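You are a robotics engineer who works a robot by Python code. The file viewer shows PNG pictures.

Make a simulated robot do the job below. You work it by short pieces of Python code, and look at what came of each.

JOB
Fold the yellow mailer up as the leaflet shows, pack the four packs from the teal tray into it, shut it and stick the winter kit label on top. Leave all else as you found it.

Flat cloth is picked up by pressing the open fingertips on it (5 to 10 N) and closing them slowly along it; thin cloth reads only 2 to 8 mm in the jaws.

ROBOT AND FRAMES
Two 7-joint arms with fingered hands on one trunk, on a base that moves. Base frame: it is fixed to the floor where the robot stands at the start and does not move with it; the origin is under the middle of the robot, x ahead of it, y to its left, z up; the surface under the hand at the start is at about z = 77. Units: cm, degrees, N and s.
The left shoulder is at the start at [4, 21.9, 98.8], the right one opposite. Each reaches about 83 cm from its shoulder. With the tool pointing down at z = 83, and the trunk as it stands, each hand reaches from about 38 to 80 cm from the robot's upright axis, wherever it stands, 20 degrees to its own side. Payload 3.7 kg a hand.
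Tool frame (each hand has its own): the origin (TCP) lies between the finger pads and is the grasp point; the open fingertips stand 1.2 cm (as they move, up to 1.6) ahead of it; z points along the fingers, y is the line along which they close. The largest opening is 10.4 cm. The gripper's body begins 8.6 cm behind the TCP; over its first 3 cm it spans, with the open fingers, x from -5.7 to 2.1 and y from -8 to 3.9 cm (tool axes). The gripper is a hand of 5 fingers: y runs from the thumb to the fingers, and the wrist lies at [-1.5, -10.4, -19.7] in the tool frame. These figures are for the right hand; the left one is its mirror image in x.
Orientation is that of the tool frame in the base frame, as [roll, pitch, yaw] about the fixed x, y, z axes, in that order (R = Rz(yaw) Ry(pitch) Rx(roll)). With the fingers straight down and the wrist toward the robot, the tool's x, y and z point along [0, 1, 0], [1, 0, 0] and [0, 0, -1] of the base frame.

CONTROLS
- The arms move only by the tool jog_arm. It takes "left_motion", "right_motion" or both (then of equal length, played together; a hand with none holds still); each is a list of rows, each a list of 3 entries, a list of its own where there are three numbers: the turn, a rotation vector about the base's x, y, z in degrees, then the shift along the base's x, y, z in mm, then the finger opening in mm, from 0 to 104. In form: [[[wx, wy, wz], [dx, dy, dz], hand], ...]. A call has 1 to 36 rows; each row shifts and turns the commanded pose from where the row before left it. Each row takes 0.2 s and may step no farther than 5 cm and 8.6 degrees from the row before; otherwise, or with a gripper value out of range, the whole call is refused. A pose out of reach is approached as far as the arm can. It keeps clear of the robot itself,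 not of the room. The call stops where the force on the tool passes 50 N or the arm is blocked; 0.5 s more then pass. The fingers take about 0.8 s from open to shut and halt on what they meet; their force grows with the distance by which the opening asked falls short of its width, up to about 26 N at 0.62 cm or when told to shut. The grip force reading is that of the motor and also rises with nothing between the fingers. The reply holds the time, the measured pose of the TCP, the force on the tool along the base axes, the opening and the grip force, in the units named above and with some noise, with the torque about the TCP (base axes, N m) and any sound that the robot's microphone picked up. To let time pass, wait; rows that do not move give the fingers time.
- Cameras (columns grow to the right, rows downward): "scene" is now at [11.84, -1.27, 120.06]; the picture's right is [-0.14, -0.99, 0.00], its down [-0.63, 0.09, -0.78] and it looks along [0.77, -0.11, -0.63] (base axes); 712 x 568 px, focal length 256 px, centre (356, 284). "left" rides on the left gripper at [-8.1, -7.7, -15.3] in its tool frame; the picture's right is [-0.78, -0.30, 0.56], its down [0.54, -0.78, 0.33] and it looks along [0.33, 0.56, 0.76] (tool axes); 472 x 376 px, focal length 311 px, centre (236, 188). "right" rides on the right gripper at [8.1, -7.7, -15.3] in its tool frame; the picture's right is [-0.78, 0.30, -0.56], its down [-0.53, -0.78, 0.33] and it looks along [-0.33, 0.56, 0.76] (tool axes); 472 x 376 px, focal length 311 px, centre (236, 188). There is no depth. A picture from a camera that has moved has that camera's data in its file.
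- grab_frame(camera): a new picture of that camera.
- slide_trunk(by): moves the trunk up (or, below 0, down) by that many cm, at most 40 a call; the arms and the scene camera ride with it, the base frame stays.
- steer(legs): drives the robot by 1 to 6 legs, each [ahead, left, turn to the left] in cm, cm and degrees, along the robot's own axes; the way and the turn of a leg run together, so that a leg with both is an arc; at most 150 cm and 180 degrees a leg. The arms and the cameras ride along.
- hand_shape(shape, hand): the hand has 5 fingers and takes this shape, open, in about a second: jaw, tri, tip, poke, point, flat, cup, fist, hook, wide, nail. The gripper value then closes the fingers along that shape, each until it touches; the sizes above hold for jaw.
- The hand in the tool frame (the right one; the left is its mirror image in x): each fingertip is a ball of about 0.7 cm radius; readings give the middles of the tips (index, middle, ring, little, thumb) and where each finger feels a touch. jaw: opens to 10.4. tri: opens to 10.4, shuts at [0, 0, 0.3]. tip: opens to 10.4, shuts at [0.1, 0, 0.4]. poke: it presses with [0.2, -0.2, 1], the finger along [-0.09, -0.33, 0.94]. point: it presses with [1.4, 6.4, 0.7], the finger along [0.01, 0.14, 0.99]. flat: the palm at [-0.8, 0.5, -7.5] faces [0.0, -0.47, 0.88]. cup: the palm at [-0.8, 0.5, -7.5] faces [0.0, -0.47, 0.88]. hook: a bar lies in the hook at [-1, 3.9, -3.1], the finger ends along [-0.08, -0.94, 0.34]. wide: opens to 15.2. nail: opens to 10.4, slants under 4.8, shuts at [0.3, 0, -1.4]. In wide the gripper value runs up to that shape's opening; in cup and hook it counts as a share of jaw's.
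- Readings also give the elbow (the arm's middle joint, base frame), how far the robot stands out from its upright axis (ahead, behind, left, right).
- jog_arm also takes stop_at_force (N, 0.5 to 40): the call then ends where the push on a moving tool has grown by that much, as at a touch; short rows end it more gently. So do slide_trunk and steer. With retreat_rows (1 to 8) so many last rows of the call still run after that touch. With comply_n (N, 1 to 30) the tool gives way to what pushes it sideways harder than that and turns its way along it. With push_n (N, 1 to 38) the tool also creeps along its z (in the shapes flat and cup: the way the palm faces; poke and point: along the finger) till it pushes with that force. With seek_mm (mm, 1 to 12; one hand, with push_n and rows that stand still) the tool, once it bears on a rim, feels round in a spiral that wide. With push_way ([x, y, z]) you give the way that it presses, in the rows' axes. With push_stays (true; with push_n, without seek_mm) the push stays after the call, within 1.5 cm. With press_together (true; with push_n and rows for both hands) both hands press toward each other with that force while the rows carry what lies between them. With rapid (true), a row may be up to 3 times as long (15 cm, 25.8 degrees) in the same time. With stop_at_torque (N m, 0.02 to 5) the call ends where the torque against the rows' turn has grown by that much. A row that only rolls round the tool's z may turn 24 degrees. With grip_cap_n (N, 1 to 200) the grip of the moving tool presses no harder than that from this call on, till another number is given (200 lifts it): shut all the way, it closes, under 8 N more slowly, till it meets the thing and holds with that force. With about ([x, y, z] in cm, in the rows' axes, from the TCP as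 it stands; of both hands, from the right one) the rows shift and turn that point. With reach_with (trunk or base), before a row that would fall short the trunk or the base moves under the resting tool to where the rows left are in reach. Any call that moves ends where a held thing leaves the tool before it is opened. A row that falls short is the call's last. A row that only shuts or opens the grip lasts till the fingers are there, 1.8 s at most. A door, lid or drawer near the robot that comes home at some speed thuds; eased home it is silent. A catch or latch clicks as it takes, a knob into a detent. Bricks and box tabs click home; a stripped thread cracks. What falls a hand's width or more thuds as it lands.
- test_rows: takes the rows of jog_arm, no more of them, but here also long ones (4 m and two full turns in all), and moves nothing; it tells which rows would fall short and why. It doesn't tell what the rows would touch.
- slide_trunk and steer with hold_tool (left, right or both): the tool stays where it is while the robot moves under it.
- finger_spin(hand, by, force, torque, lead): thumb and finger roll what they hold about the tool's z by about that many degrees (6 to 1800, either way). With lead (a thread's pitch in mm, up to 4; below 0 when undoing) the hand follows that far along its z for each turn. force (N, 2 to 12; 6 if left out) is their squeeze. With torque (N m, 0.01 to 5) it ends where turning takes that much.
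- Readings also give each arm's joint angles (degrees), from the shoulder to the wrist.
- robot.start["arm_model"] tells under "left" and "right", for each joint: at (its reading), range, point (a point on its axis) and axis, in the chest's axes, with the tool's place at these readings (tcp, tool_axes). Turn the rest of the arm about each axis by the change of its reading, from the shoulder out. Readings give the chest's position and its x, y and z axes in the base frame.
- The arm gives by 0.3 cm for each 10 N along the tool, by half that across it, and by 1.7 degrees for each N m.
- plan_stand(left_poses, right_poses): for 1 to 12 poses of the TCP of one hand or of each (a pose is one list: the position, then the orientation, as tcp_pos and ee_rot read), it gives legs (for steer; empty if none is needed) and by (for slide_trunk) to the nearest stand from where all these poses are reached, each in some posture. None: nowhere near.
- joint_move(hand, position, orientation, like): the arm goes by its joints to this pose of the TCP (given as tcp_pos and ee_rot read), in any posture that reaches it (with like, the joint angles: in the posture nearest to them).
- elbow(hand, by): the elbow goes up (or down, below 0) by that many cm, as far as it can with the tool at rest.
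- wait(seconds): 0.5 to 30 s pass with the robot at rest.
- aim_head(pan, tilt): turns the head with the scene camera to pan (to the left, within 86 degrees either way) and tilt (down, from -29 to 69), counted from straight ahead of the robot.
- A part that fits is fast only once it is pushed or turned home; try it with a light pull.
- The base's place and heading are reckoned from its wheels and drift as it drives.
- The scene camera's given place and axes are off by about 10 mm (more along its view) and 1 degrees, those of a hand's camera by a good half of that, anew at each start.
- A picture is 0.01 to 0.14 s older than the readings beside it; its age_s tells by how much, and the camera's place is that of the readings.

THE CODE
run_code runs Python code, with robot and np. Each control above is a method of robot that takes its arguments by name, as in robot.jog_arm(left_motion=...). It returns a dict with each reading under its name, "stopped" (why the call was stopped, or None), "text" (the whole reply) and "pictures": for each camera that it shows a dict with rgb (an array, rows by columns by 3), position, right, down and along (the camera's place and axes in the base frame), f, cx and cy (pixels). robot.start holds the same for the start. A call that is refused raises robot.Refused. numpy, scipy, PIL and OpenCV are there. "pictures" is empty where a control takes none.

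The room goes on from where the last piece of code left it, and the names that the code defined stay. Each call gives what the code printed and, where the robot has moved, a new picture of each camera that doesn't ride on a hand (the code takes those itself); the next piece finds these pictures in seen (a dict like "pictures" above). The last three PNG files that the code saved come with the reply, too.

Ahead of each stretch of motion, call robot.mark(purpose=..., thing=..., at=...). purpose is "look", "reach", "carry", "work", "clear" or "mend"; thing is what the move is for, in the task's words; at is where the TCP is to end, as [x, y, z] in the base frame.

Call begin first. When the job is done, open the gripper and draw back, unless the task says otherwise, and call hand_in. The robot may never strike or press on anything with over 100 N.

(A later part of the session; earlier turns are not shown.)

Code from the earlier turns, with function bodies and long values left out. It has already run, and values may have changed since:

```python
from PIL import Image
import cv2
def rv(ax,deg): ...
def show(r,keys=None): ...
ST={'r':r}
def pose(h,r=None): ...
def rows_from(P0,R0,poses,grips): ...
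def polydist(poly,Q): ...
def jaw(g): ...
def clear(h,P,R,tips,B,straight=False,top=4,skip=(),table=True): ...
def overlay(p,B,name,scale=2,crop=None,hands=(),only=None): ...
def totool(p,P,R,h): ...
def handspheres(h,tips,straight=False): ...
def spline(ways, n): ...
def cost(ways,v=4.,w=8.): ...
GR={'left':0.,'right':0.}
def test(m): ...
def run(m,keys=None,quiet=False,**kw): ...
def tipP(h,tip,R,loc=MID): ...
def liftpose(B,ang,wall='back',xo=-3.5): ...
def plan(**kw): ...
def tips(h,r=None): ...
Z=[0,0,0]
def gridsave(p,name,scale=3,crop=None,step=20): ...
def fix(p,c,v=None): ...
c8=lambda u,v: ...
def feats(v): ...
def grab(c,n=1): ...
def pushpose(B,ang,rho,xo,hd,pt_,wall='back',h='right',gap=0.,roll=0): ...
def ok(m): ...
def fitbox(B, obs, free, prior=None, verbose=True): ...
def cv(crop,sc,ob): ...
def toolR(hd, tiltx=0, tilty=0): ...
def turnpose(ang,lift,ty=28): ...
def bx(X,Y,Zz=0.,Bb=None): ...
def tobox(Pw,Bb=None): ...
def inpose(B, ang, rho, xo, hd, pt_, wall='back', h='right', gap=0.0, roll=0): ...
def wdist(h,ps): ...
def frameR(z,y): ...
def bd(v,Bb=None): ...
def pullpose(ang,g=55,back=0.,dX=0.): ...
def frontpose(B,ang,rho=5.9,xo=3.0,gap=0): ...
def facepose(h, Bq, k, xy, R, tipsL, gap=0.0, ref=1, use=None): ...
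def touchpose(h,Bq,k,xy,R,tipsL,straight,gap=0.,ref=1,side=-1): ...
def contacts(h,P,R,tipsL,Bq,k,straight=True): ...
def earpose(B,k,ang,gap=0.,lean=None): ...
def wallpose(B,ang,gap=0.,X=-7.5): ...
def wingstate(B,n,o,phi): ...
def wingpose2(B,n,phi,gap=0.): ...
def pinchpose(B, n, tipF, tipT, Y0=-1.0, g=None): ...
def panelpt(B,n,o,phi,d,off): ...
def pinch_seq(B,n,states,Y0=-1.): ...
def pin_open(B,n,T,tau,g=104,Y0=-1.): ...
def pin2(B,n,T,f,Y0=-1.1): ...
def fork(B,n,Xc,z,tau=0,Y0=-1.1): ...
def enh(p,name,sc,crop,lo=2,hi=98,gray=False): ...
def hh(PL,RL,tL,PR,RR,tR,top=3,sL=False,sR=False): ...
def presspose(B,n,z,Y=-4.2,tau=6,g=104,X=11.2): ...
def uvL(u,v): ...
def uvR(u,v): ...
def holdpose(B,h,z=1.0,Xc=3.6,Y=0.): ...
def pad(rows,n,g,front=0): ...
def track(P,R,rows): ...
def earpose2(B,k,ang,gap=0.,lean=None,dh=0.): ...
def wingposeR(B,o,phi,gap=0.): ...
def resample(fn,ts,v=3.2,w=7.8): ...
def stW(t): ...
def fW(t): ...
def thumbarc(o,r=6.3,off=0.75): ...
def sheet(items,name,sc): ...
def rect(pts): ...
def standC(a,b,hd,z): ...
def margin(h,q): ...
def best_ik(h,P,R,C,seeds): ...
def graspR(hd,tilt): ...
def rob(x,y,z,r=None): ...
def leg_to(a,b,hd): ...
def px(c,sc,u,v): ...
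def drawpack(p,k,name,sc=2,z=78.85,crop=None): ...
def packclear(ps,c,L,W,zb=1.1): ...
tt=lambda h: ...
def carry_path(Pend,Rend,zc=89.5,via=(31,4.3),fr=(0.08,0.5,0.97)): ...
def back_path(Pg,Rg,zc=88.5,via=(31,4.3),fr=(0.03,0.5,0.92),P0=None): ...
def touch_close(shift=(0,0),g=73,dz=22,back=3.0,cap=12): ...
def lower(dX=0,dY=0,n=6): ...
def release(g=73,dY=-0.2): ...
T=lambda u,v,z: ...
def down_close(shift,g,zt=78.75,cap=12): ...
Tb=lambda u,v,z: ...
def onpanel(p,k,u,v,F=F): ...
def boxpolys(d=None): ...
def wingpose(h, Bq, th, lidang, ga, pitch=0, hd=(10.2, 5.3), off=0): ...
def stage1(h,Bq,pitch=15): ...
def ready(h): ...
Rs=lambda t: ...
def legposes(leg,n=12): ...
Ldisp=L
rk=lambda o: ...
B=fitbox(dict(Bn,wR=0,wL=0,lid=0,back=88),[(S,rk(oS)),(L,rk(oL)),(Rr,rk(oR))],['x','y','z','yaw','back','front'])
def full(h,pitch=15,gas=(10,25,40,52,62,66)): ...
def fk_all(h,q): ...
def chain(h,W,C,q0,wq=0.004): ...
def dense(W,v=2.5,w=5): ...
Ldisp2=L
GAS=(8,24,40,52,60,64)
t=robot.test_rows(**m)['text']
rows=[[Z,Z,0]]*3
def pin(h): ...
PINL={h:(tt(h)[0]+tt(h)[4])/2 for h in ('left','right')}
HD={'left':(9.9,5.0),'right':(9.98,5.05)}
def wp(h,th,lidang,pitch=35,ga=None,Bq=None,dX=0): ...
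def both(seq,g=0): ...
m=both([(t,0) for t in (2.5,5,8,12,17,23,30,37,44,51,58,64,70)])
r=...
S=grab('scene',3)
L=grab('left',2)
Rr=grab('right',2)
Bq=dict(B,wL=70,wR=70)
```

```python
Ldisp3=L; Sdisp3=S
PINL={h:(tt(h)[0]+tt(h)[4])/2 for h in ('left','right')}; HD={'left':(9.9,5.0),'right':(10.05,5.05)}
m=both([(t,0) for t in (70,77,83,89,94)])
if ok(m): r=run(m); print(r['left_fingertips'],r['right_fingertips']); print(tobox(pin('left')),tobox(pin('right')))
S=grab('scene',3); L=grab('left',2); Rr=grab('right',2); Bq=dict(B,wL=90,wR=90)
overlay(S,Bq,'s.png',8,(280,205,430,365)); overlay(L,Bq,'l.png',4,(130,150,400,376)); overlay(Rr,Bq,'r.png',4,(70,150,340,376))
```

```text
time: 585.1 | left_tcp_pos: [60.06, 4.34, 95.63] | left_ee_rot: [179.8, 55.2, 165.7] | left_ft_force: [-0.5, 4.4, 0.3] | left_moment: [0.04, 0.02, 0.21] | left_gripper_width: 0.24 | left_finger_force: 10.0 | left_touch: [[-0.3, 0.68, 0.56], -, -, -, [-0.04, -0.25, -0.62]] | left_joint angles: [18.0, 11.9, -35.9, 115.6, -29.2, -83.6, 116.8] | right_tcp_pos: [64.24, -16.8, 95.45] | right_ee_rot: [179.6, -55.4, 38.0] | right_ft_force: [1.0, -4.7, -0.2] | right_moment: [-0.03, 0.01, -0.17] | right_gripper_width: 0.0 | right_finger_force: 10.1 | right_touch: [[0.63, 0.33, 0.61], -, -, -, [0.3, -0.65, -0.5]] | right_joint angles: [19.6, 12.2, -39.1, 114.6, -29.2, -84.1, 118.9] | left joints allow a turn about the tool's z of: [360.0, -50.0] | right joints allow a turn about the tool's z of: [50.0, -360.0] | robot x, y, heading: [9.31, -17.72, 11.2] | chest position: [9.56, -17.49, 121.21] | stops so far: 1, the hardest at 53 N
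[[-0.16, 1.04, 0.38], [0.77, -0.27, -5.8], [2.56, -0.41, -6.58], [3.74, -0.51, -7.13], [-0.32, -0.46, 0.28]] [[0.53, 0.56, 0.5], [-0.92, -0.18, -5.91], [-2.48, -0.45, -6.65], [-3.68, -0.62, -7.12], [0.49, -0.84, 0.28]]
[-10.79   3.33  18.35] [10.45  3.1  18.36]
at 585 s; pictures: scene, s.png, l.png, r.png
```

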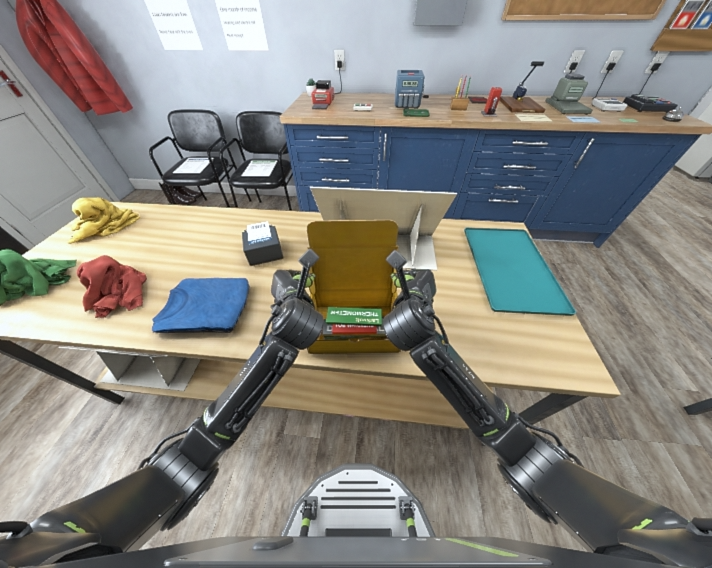

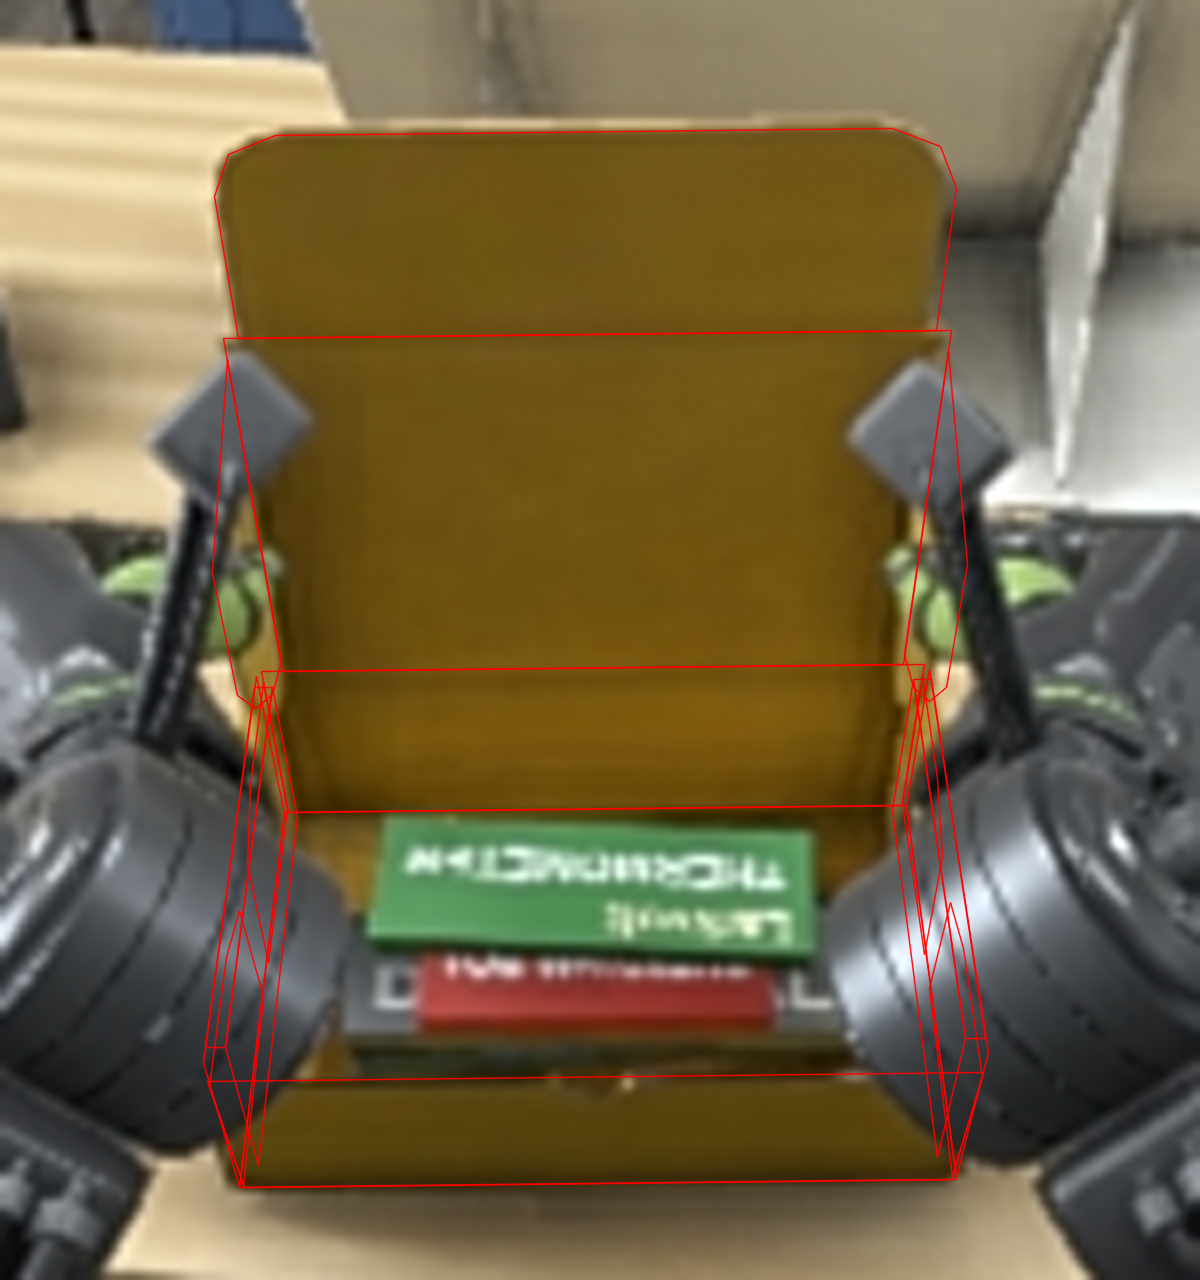

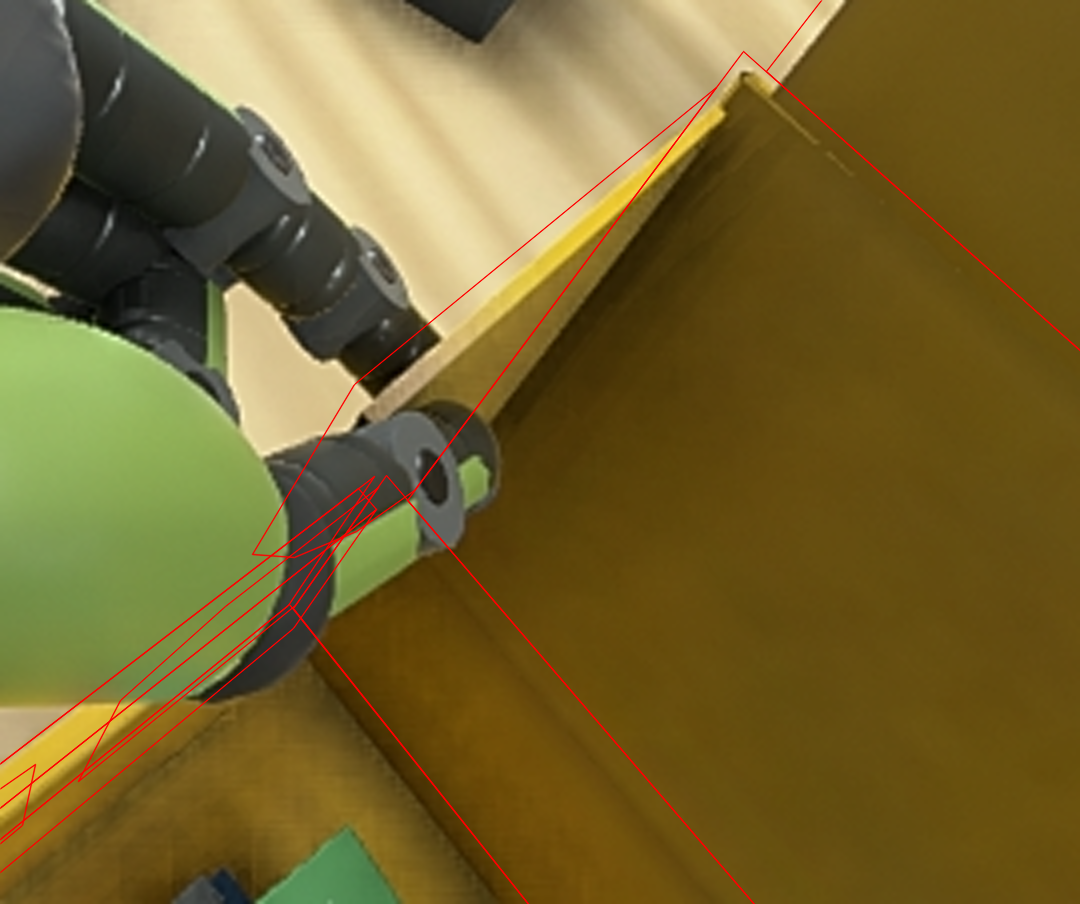

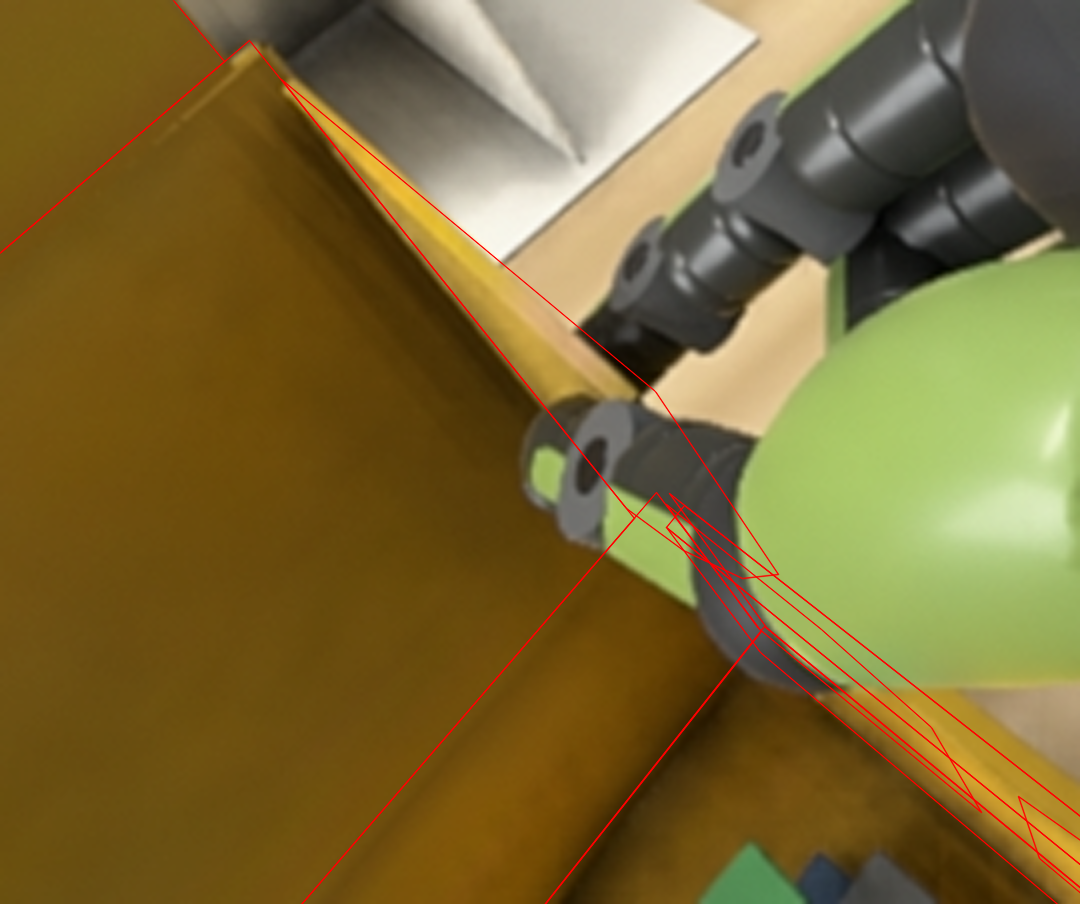

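```python
HG=bx(0,8.03,8.0); AX=bd([1,0,0])
ST0={h:pose(h) for h in ('left','right')}; PINL={h:(tt(h)[0]+tt(h)[4])/2 for h in ('left','right')}
def desc(h,phi,dX=0.,fr=0.45):
    P,R=ST0[h]; p=P+R@PINL[h]+bd([dX,0,0]); p2=HG+rv(AX,phi)@(p-HG); R2=rv(AX,phi*fr)@R
    return p2-R2@PINL[h],R2
DX={'left':0.2,'right':-0.05}
print(tobox(desc('right',45)[0]))
for phi in (24,47):
    print([clear(h,*desc(h,phi,DX[h]),tt(h),dict(B,wL=93,wR=93,lid=phi),top=2,skip=('wL','wR')) for h in ('left','right')],hh(*desc('left',phi),tt('left'),*desc('right',phi),tt('right'),top=1))
def dm(phis): return {h+'_motion':rows_from(*pose(h),[desc(h,p,DX[h]) for p in phis],[0]*len(phis)) for h in ('left','right')}
robot.mark(purpose='work',thing='lid: bring down with the wings inside the side walls',at=desc('right',47)[0].round(1).tolist())
if ok(dm(np.arange(2,50,3.))):
    r=run(dm([2,5,9,13,17,21,24]),stop_at_force=6,grip_cap_n=7); print(tobox(pin('left')),tobox(pin('right')))
    S=grab('scene',3); L=grab('left',2); Rr=grab('right',2); Bq=dict(B,wL=93,wR=93,lid=24)
    overlay(S,Bq,'s.png',7,(270,205,440,375),only=('lid','flap','base')); gridsave(L,'l.png',3); gridsave(Rr,'r.png',3)
```

```text
[10.84 -3.17 11.48]
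[[(4.1, 'lid', 'idxtip'), (6.1, 'flap', 'idx')], [(4.1, 'lid', 'idxtip'), (5.0, 'outR', 'lit')]] [(7.8, 'cam', 'cam')]
[[(2.4, 'inL', 'thtip'), (2.4, 'spL', 'thtip')], [(1.2, 'outR', 'lit'), (1.2, 'spR', 'ring')]] [(7.8, 'cam', 'cam')]
time: 587.5 | left_tcp_pos: [56.4, 3.3, 92.87] | left_ee_rot: [168.3, 64.8, 155.4] | left_ft_force: [-1.5, 3.5, 3.6] | left_moment: [0.09, -0.12, 0.21] | left_gripper_width: 0.17 | left_finger_force: 7.1 | left_touch: [[-0.19, 0.7, 0.59], -, -, -, [0.03, -0.38, -0.7]] | left_joint angles: [7.0, 16.1, -41.2, 116.2, -46.5, -71.7, 132.4] | right_tcp_pos: [60.53, -17.37, 92.81] | right_ee_rot: [167.9, -64.9, 48.6] | right_ft_force: [-0.6, -5.2, 4.7] | right_moment: [0.03, -0.14, -0.21] | right_gripper_width: 0.0 | right_finger_force: 6.7 | right_touch: [[0.35, 0.24, 0.57], -, -, -, [0.11, -0.81, -0.71]] | right_joint angles: [8.5, 16.1, -43.8, 115.2, -46.5, -72.2, 133.5] | left joints allow a turn about the tool's z of: [220.0, -60.0] | right joints allow a turn about the tool's z of: [60.0, -220.0] | robot x, y, heading: [9.31, -17.73, 11.2] | chest position: [9.39, -17.56, 121.07] | stops so far: 1, the hardest at 53 N
[-10.46  -0.58  15.51] [10.3  -0.75 15.51]
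at 587 s; pictures: scene, s.png, l.png, r.png
```

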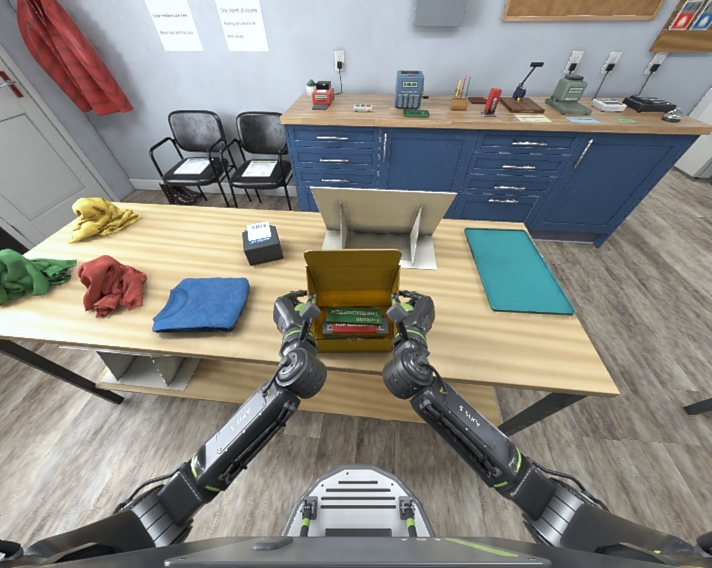

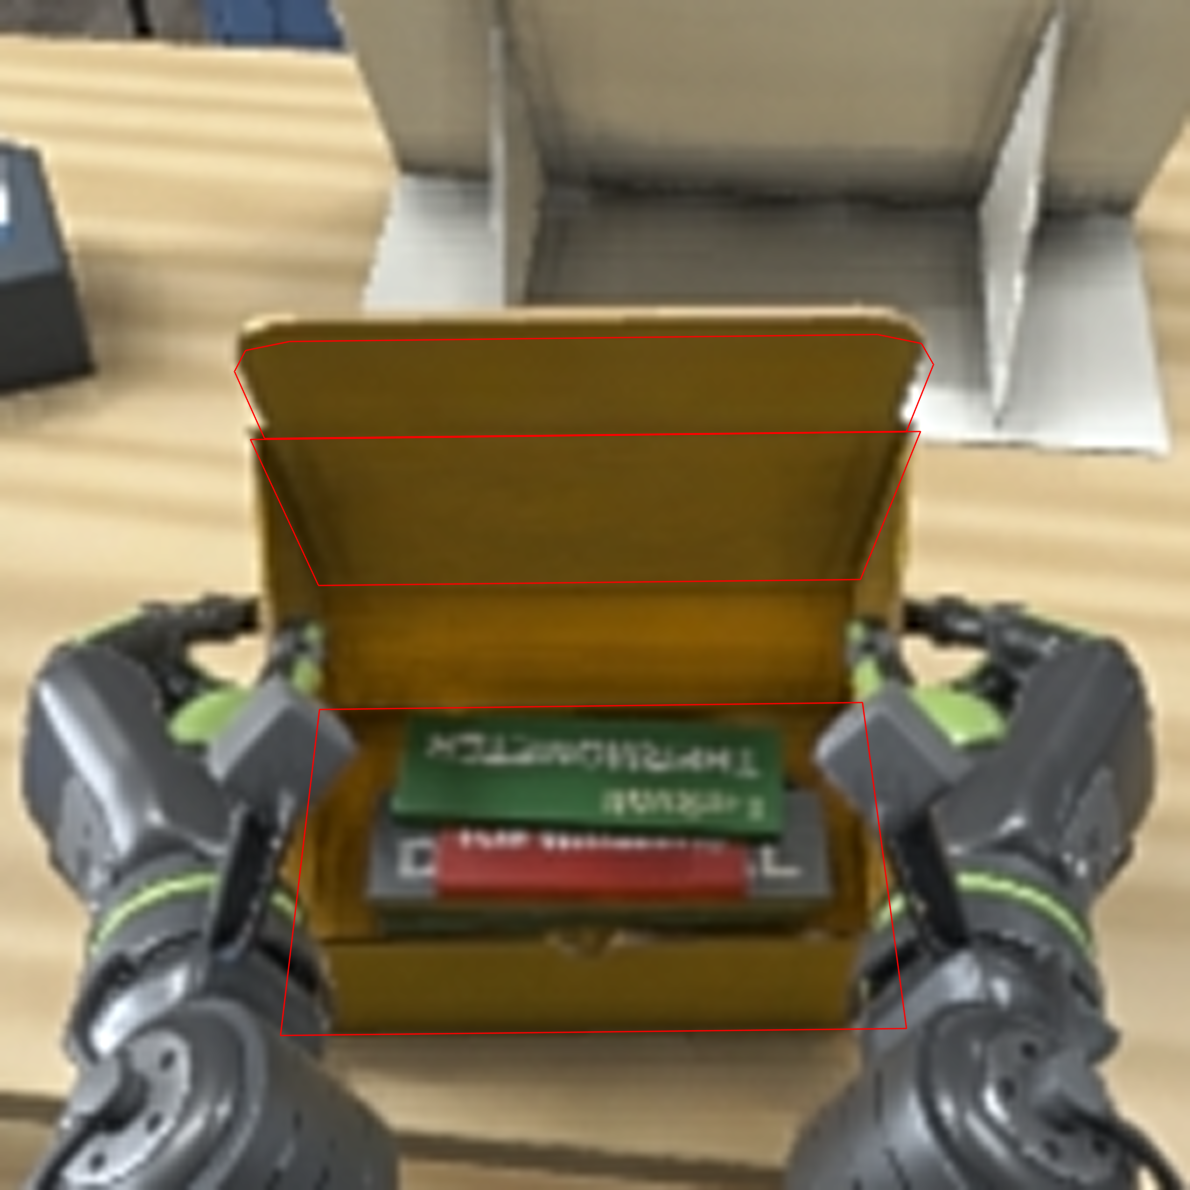

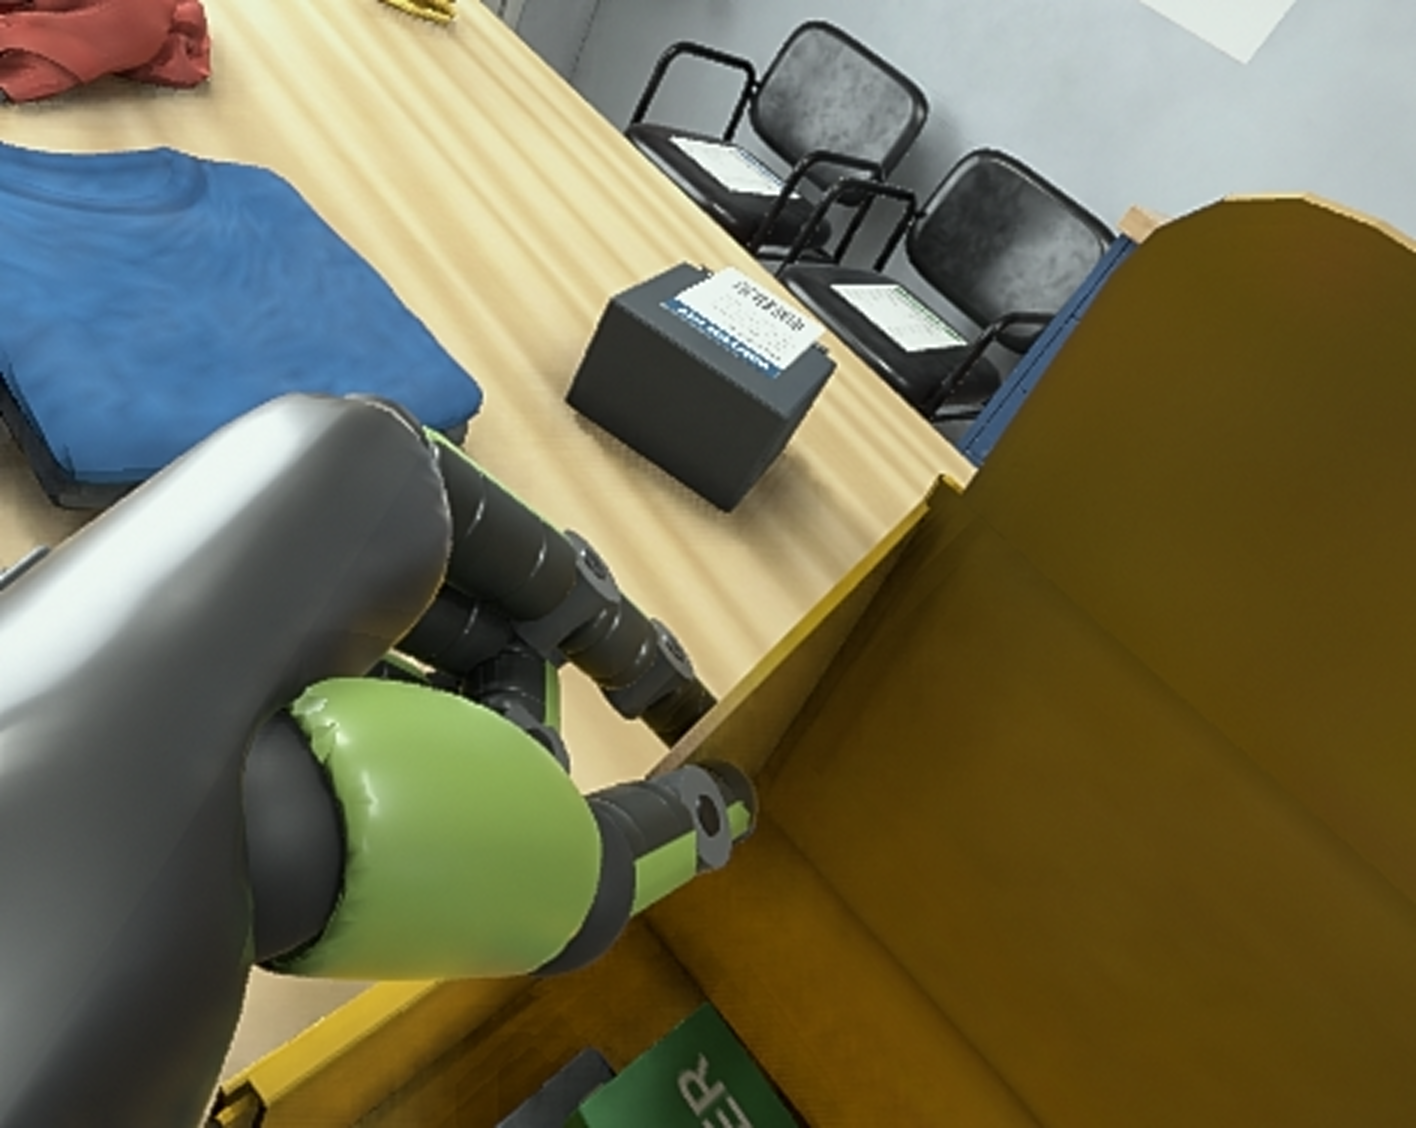

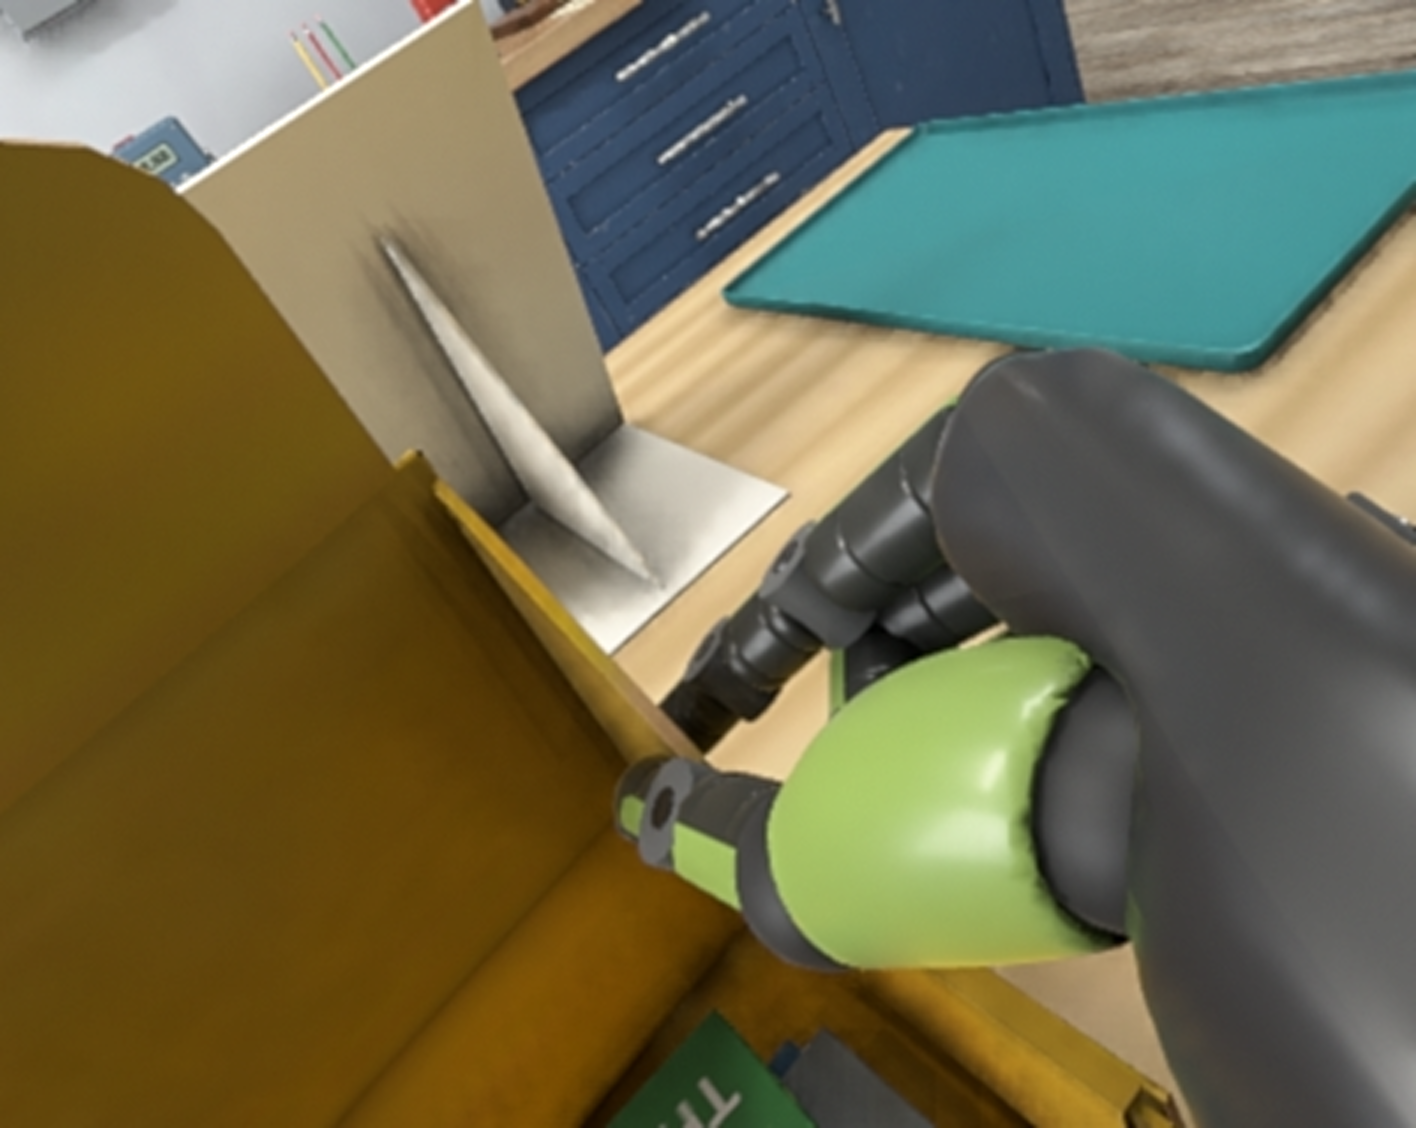

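```python
Ldisp4=L
r=run(dm([27,31,35,39,43,47]),stop_at_force=5); print(tobox(pin('left')),tobox(pin('right')))
S=grab('scene',3); L=grab('left',2); Rr=grab('right',2); Bq=dict(B,wL=93,wR=93,lid=46)
overlay(S,Bq,'s.png',7,(270,225,440,395),only=('lid','flap','base')); gridsave(L,'l.png',3); gridsave(Rr,'r.png',3)
```

```text
time: 590.0 | left_tcp_pos: [54.18, 2.75, 88.79] | left_ee_rot: [149.3, 71.8, 138.3] | left_ft_force: [-0.4, 1.8, 0.6] | left_moment: [0.01, -0.09, 0.13] | left_gripper_width: 0.17 | left_finger_force: 6.7 | left_touch: [[-0.17, 0.64, 0.58], -, -, -, [0.14, -0.18, -0.46]] | left_joint angles: [0.4, 17.7, -45.0, 107.2, -67.3, -64.2, 154.5] | right_tcp_pos: [58.41, -17.94, 88.39] | right_ee_rot: [148.8, -72.0, 66.0] | right_ft_force: [-1.5, -3.5, 2.7] | right_moment: [0.03, -0.09, -0.13] | right_gripper_width: 0.0 | right_finger_force: 7.1 | right_touch: [[0.26, 0.21, 0.63], -, -, -, [-0.09, -0.77, -0.51]] | right_joint angles: [2.3, 18.1, -47.7, 105.5, -67.4, -64.6, 156.4] | left joints allow a turn about the tool's z of: [340.0, -110.0] | right joints allow a turn about the tool's z of: [120.0, -340.0] | robot x, y, heading: [9.31, -17.72, 11.2] | chest position: [9.38, -17.43, 121.15] | stops so far: 1, the hardest at 53 N
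[-10.42  -2.83  11.5 ] [10.54 -2.97 11.05]
at 590 s; pictures: scene, s.png, l.png, r.png
```

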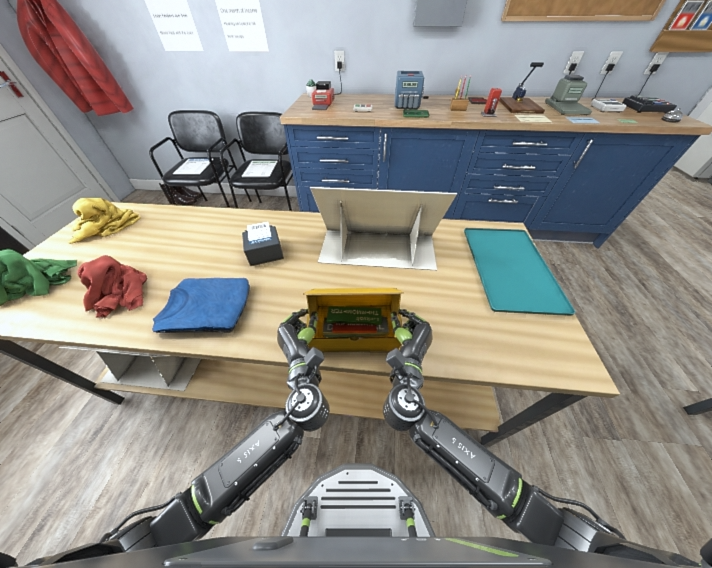

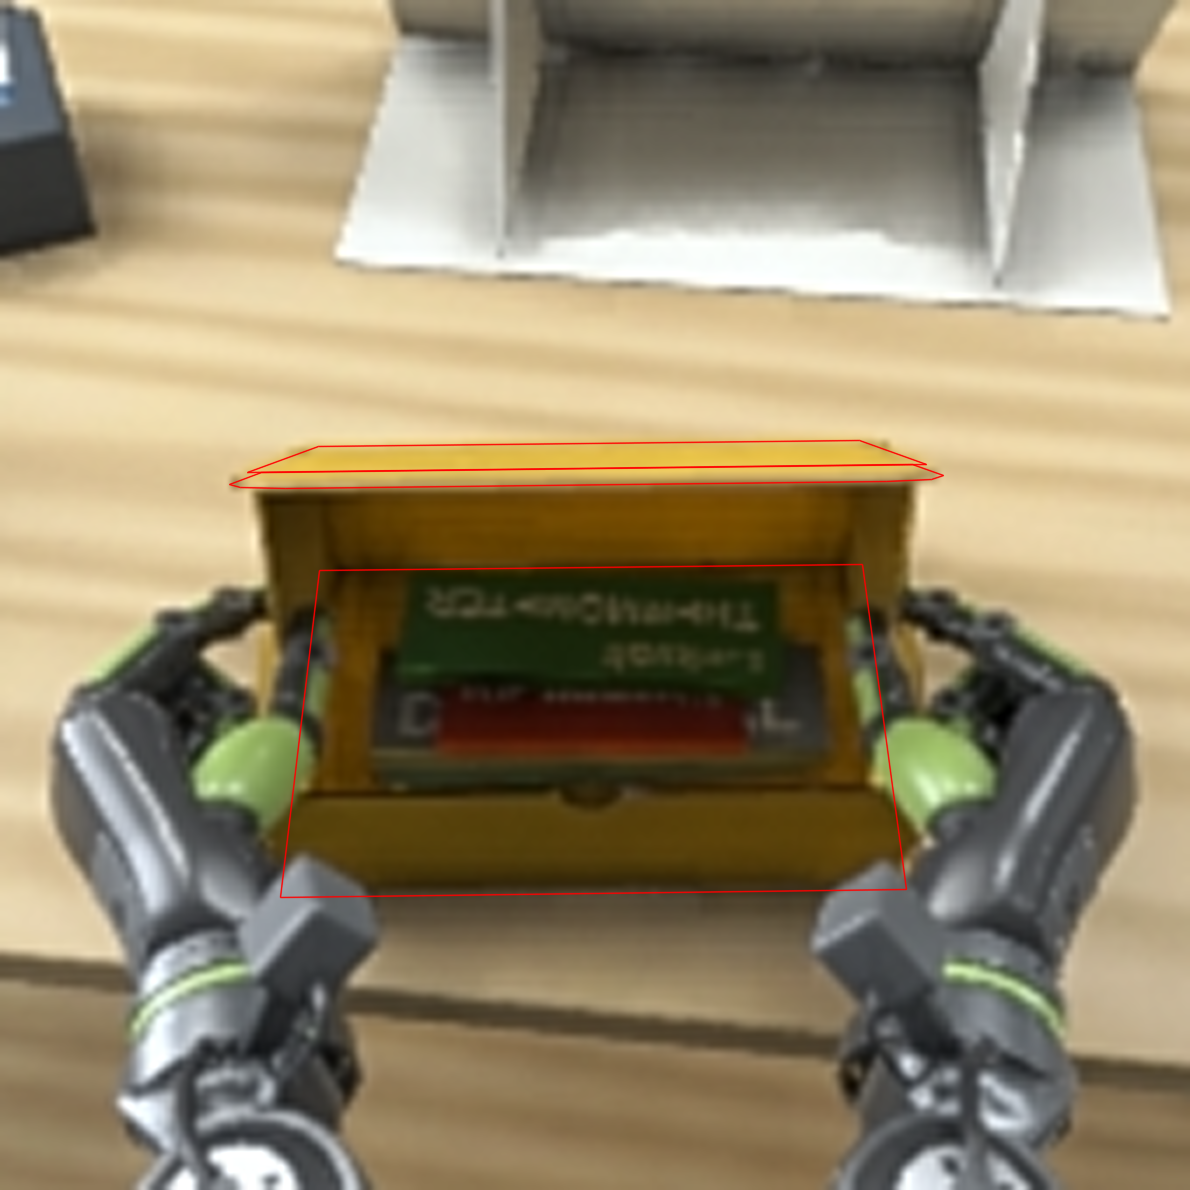

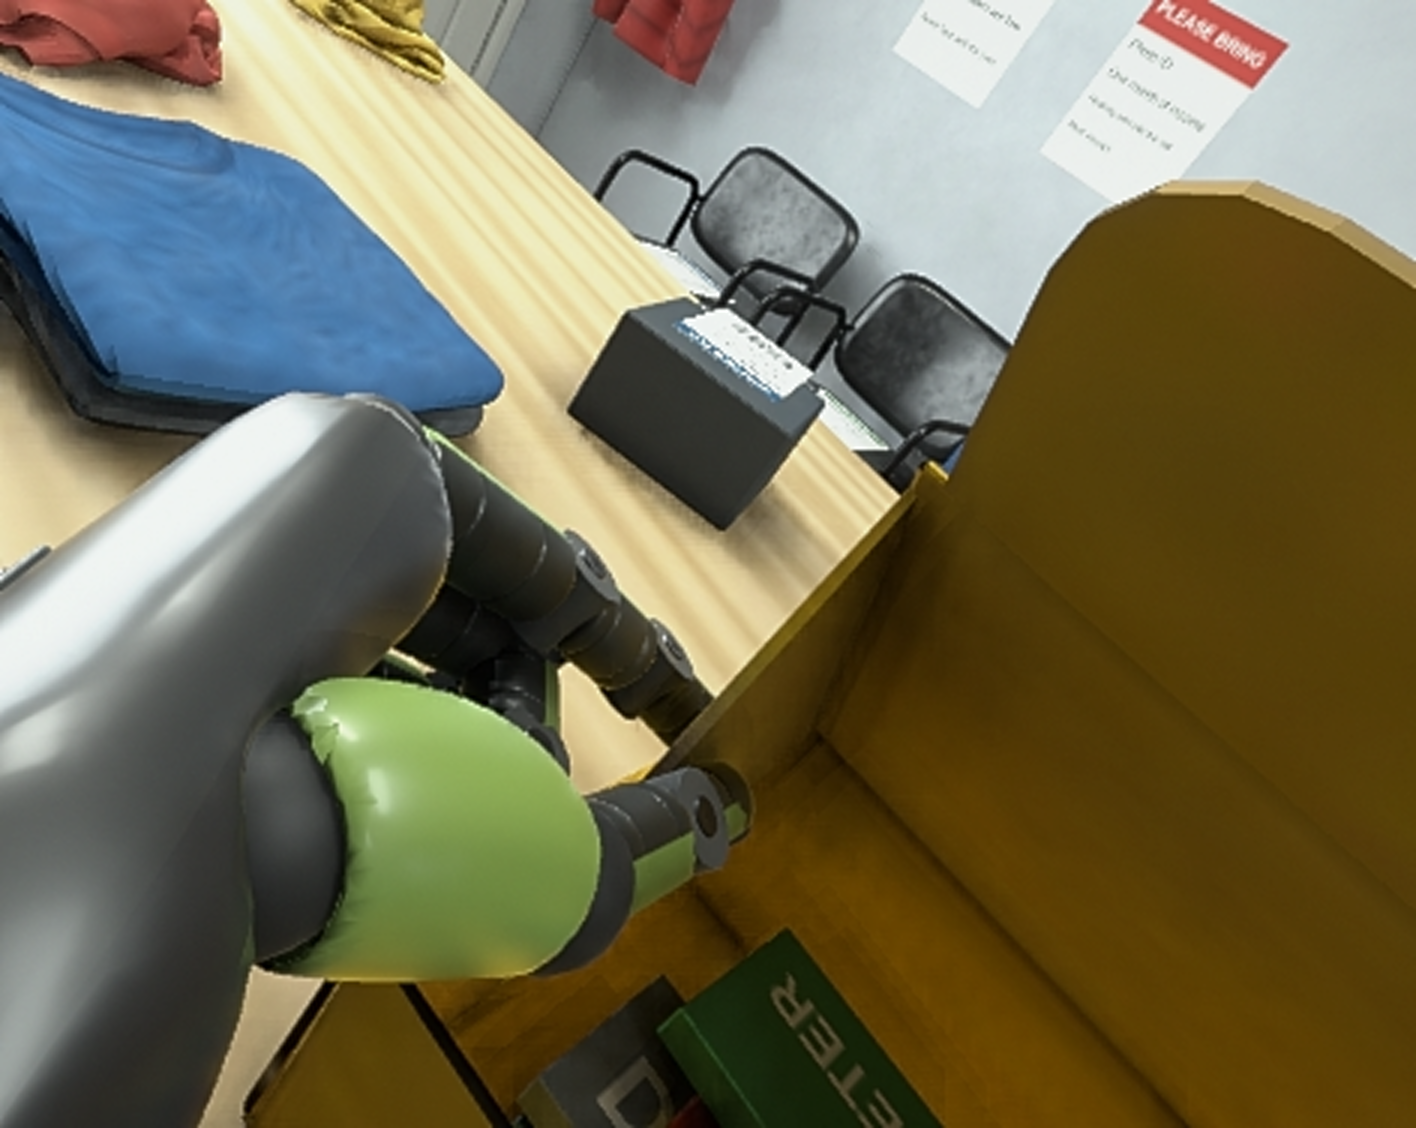

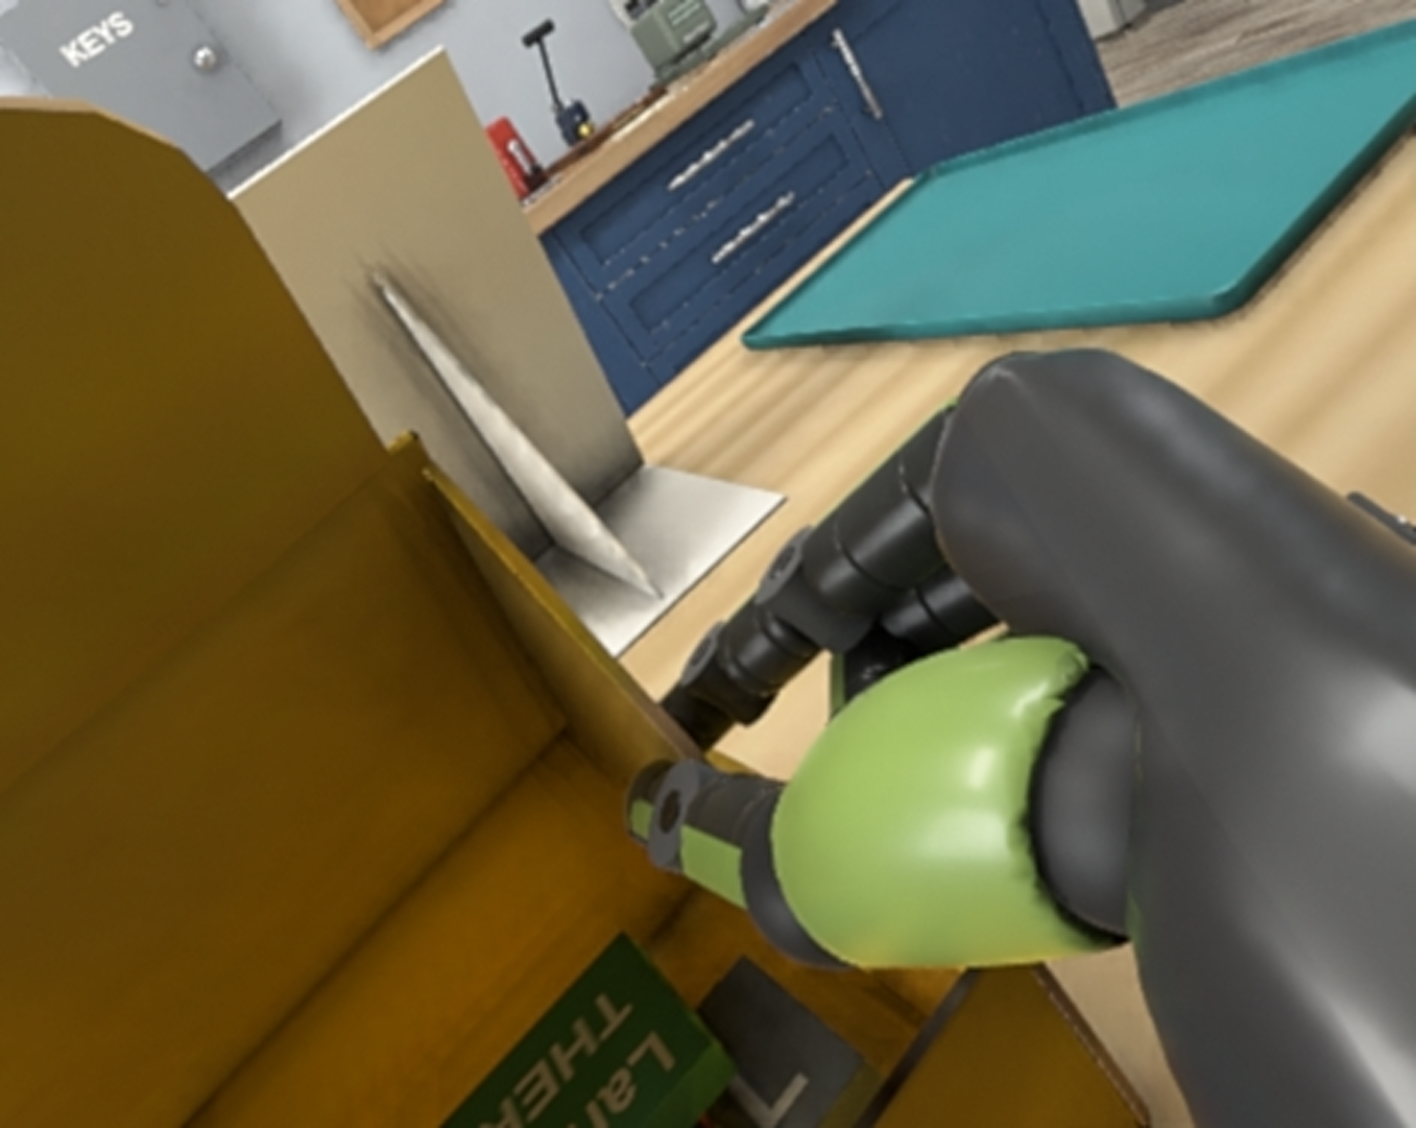

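```python
Ldisp5=L
def tile(items,name,cols=3):
    ims=[]
    for p,crop,sc in items:
        im=np.asarray(p['rgb']).astype(np.uint8)[crop[1]:crop[3],crop[0]:crop[2]]; ims.append(cv2.resize(im,None,fx=sc,fy=sc,interpolation=cv2.INTER_CUBIC))
    H=max(i.shape[0] for i in ims); W=max(i.shape[1] for i in ims); out=np.zeros((H*((len(ims)+cols-1)//cols),W*cols,3),np.uint8)
    for k,i in enumerate(ims): out[(k//cols)*H:(k//cols)*H+i.shape[0],(k%cols)*W:(k%cols)*W+i.shape[1]]=i
    Image.fromarray(out).save(name)
D1=(Ldisp,(55,15,180,140),10); D2=(Ldisp2,(20,70,150,175),10); D3=(Ldisp3,(160,50,285,175),10)
gridsave(Ldisp,'d1.png',10,D1[1]); gridsave(Ldisp2,'d2.png',10,D2[1]); gridsave(Ldisp3,'d3.png',10,D3[1])
```

```text
at 590 s; pictures: d1.png, d2.png, d3.png
```

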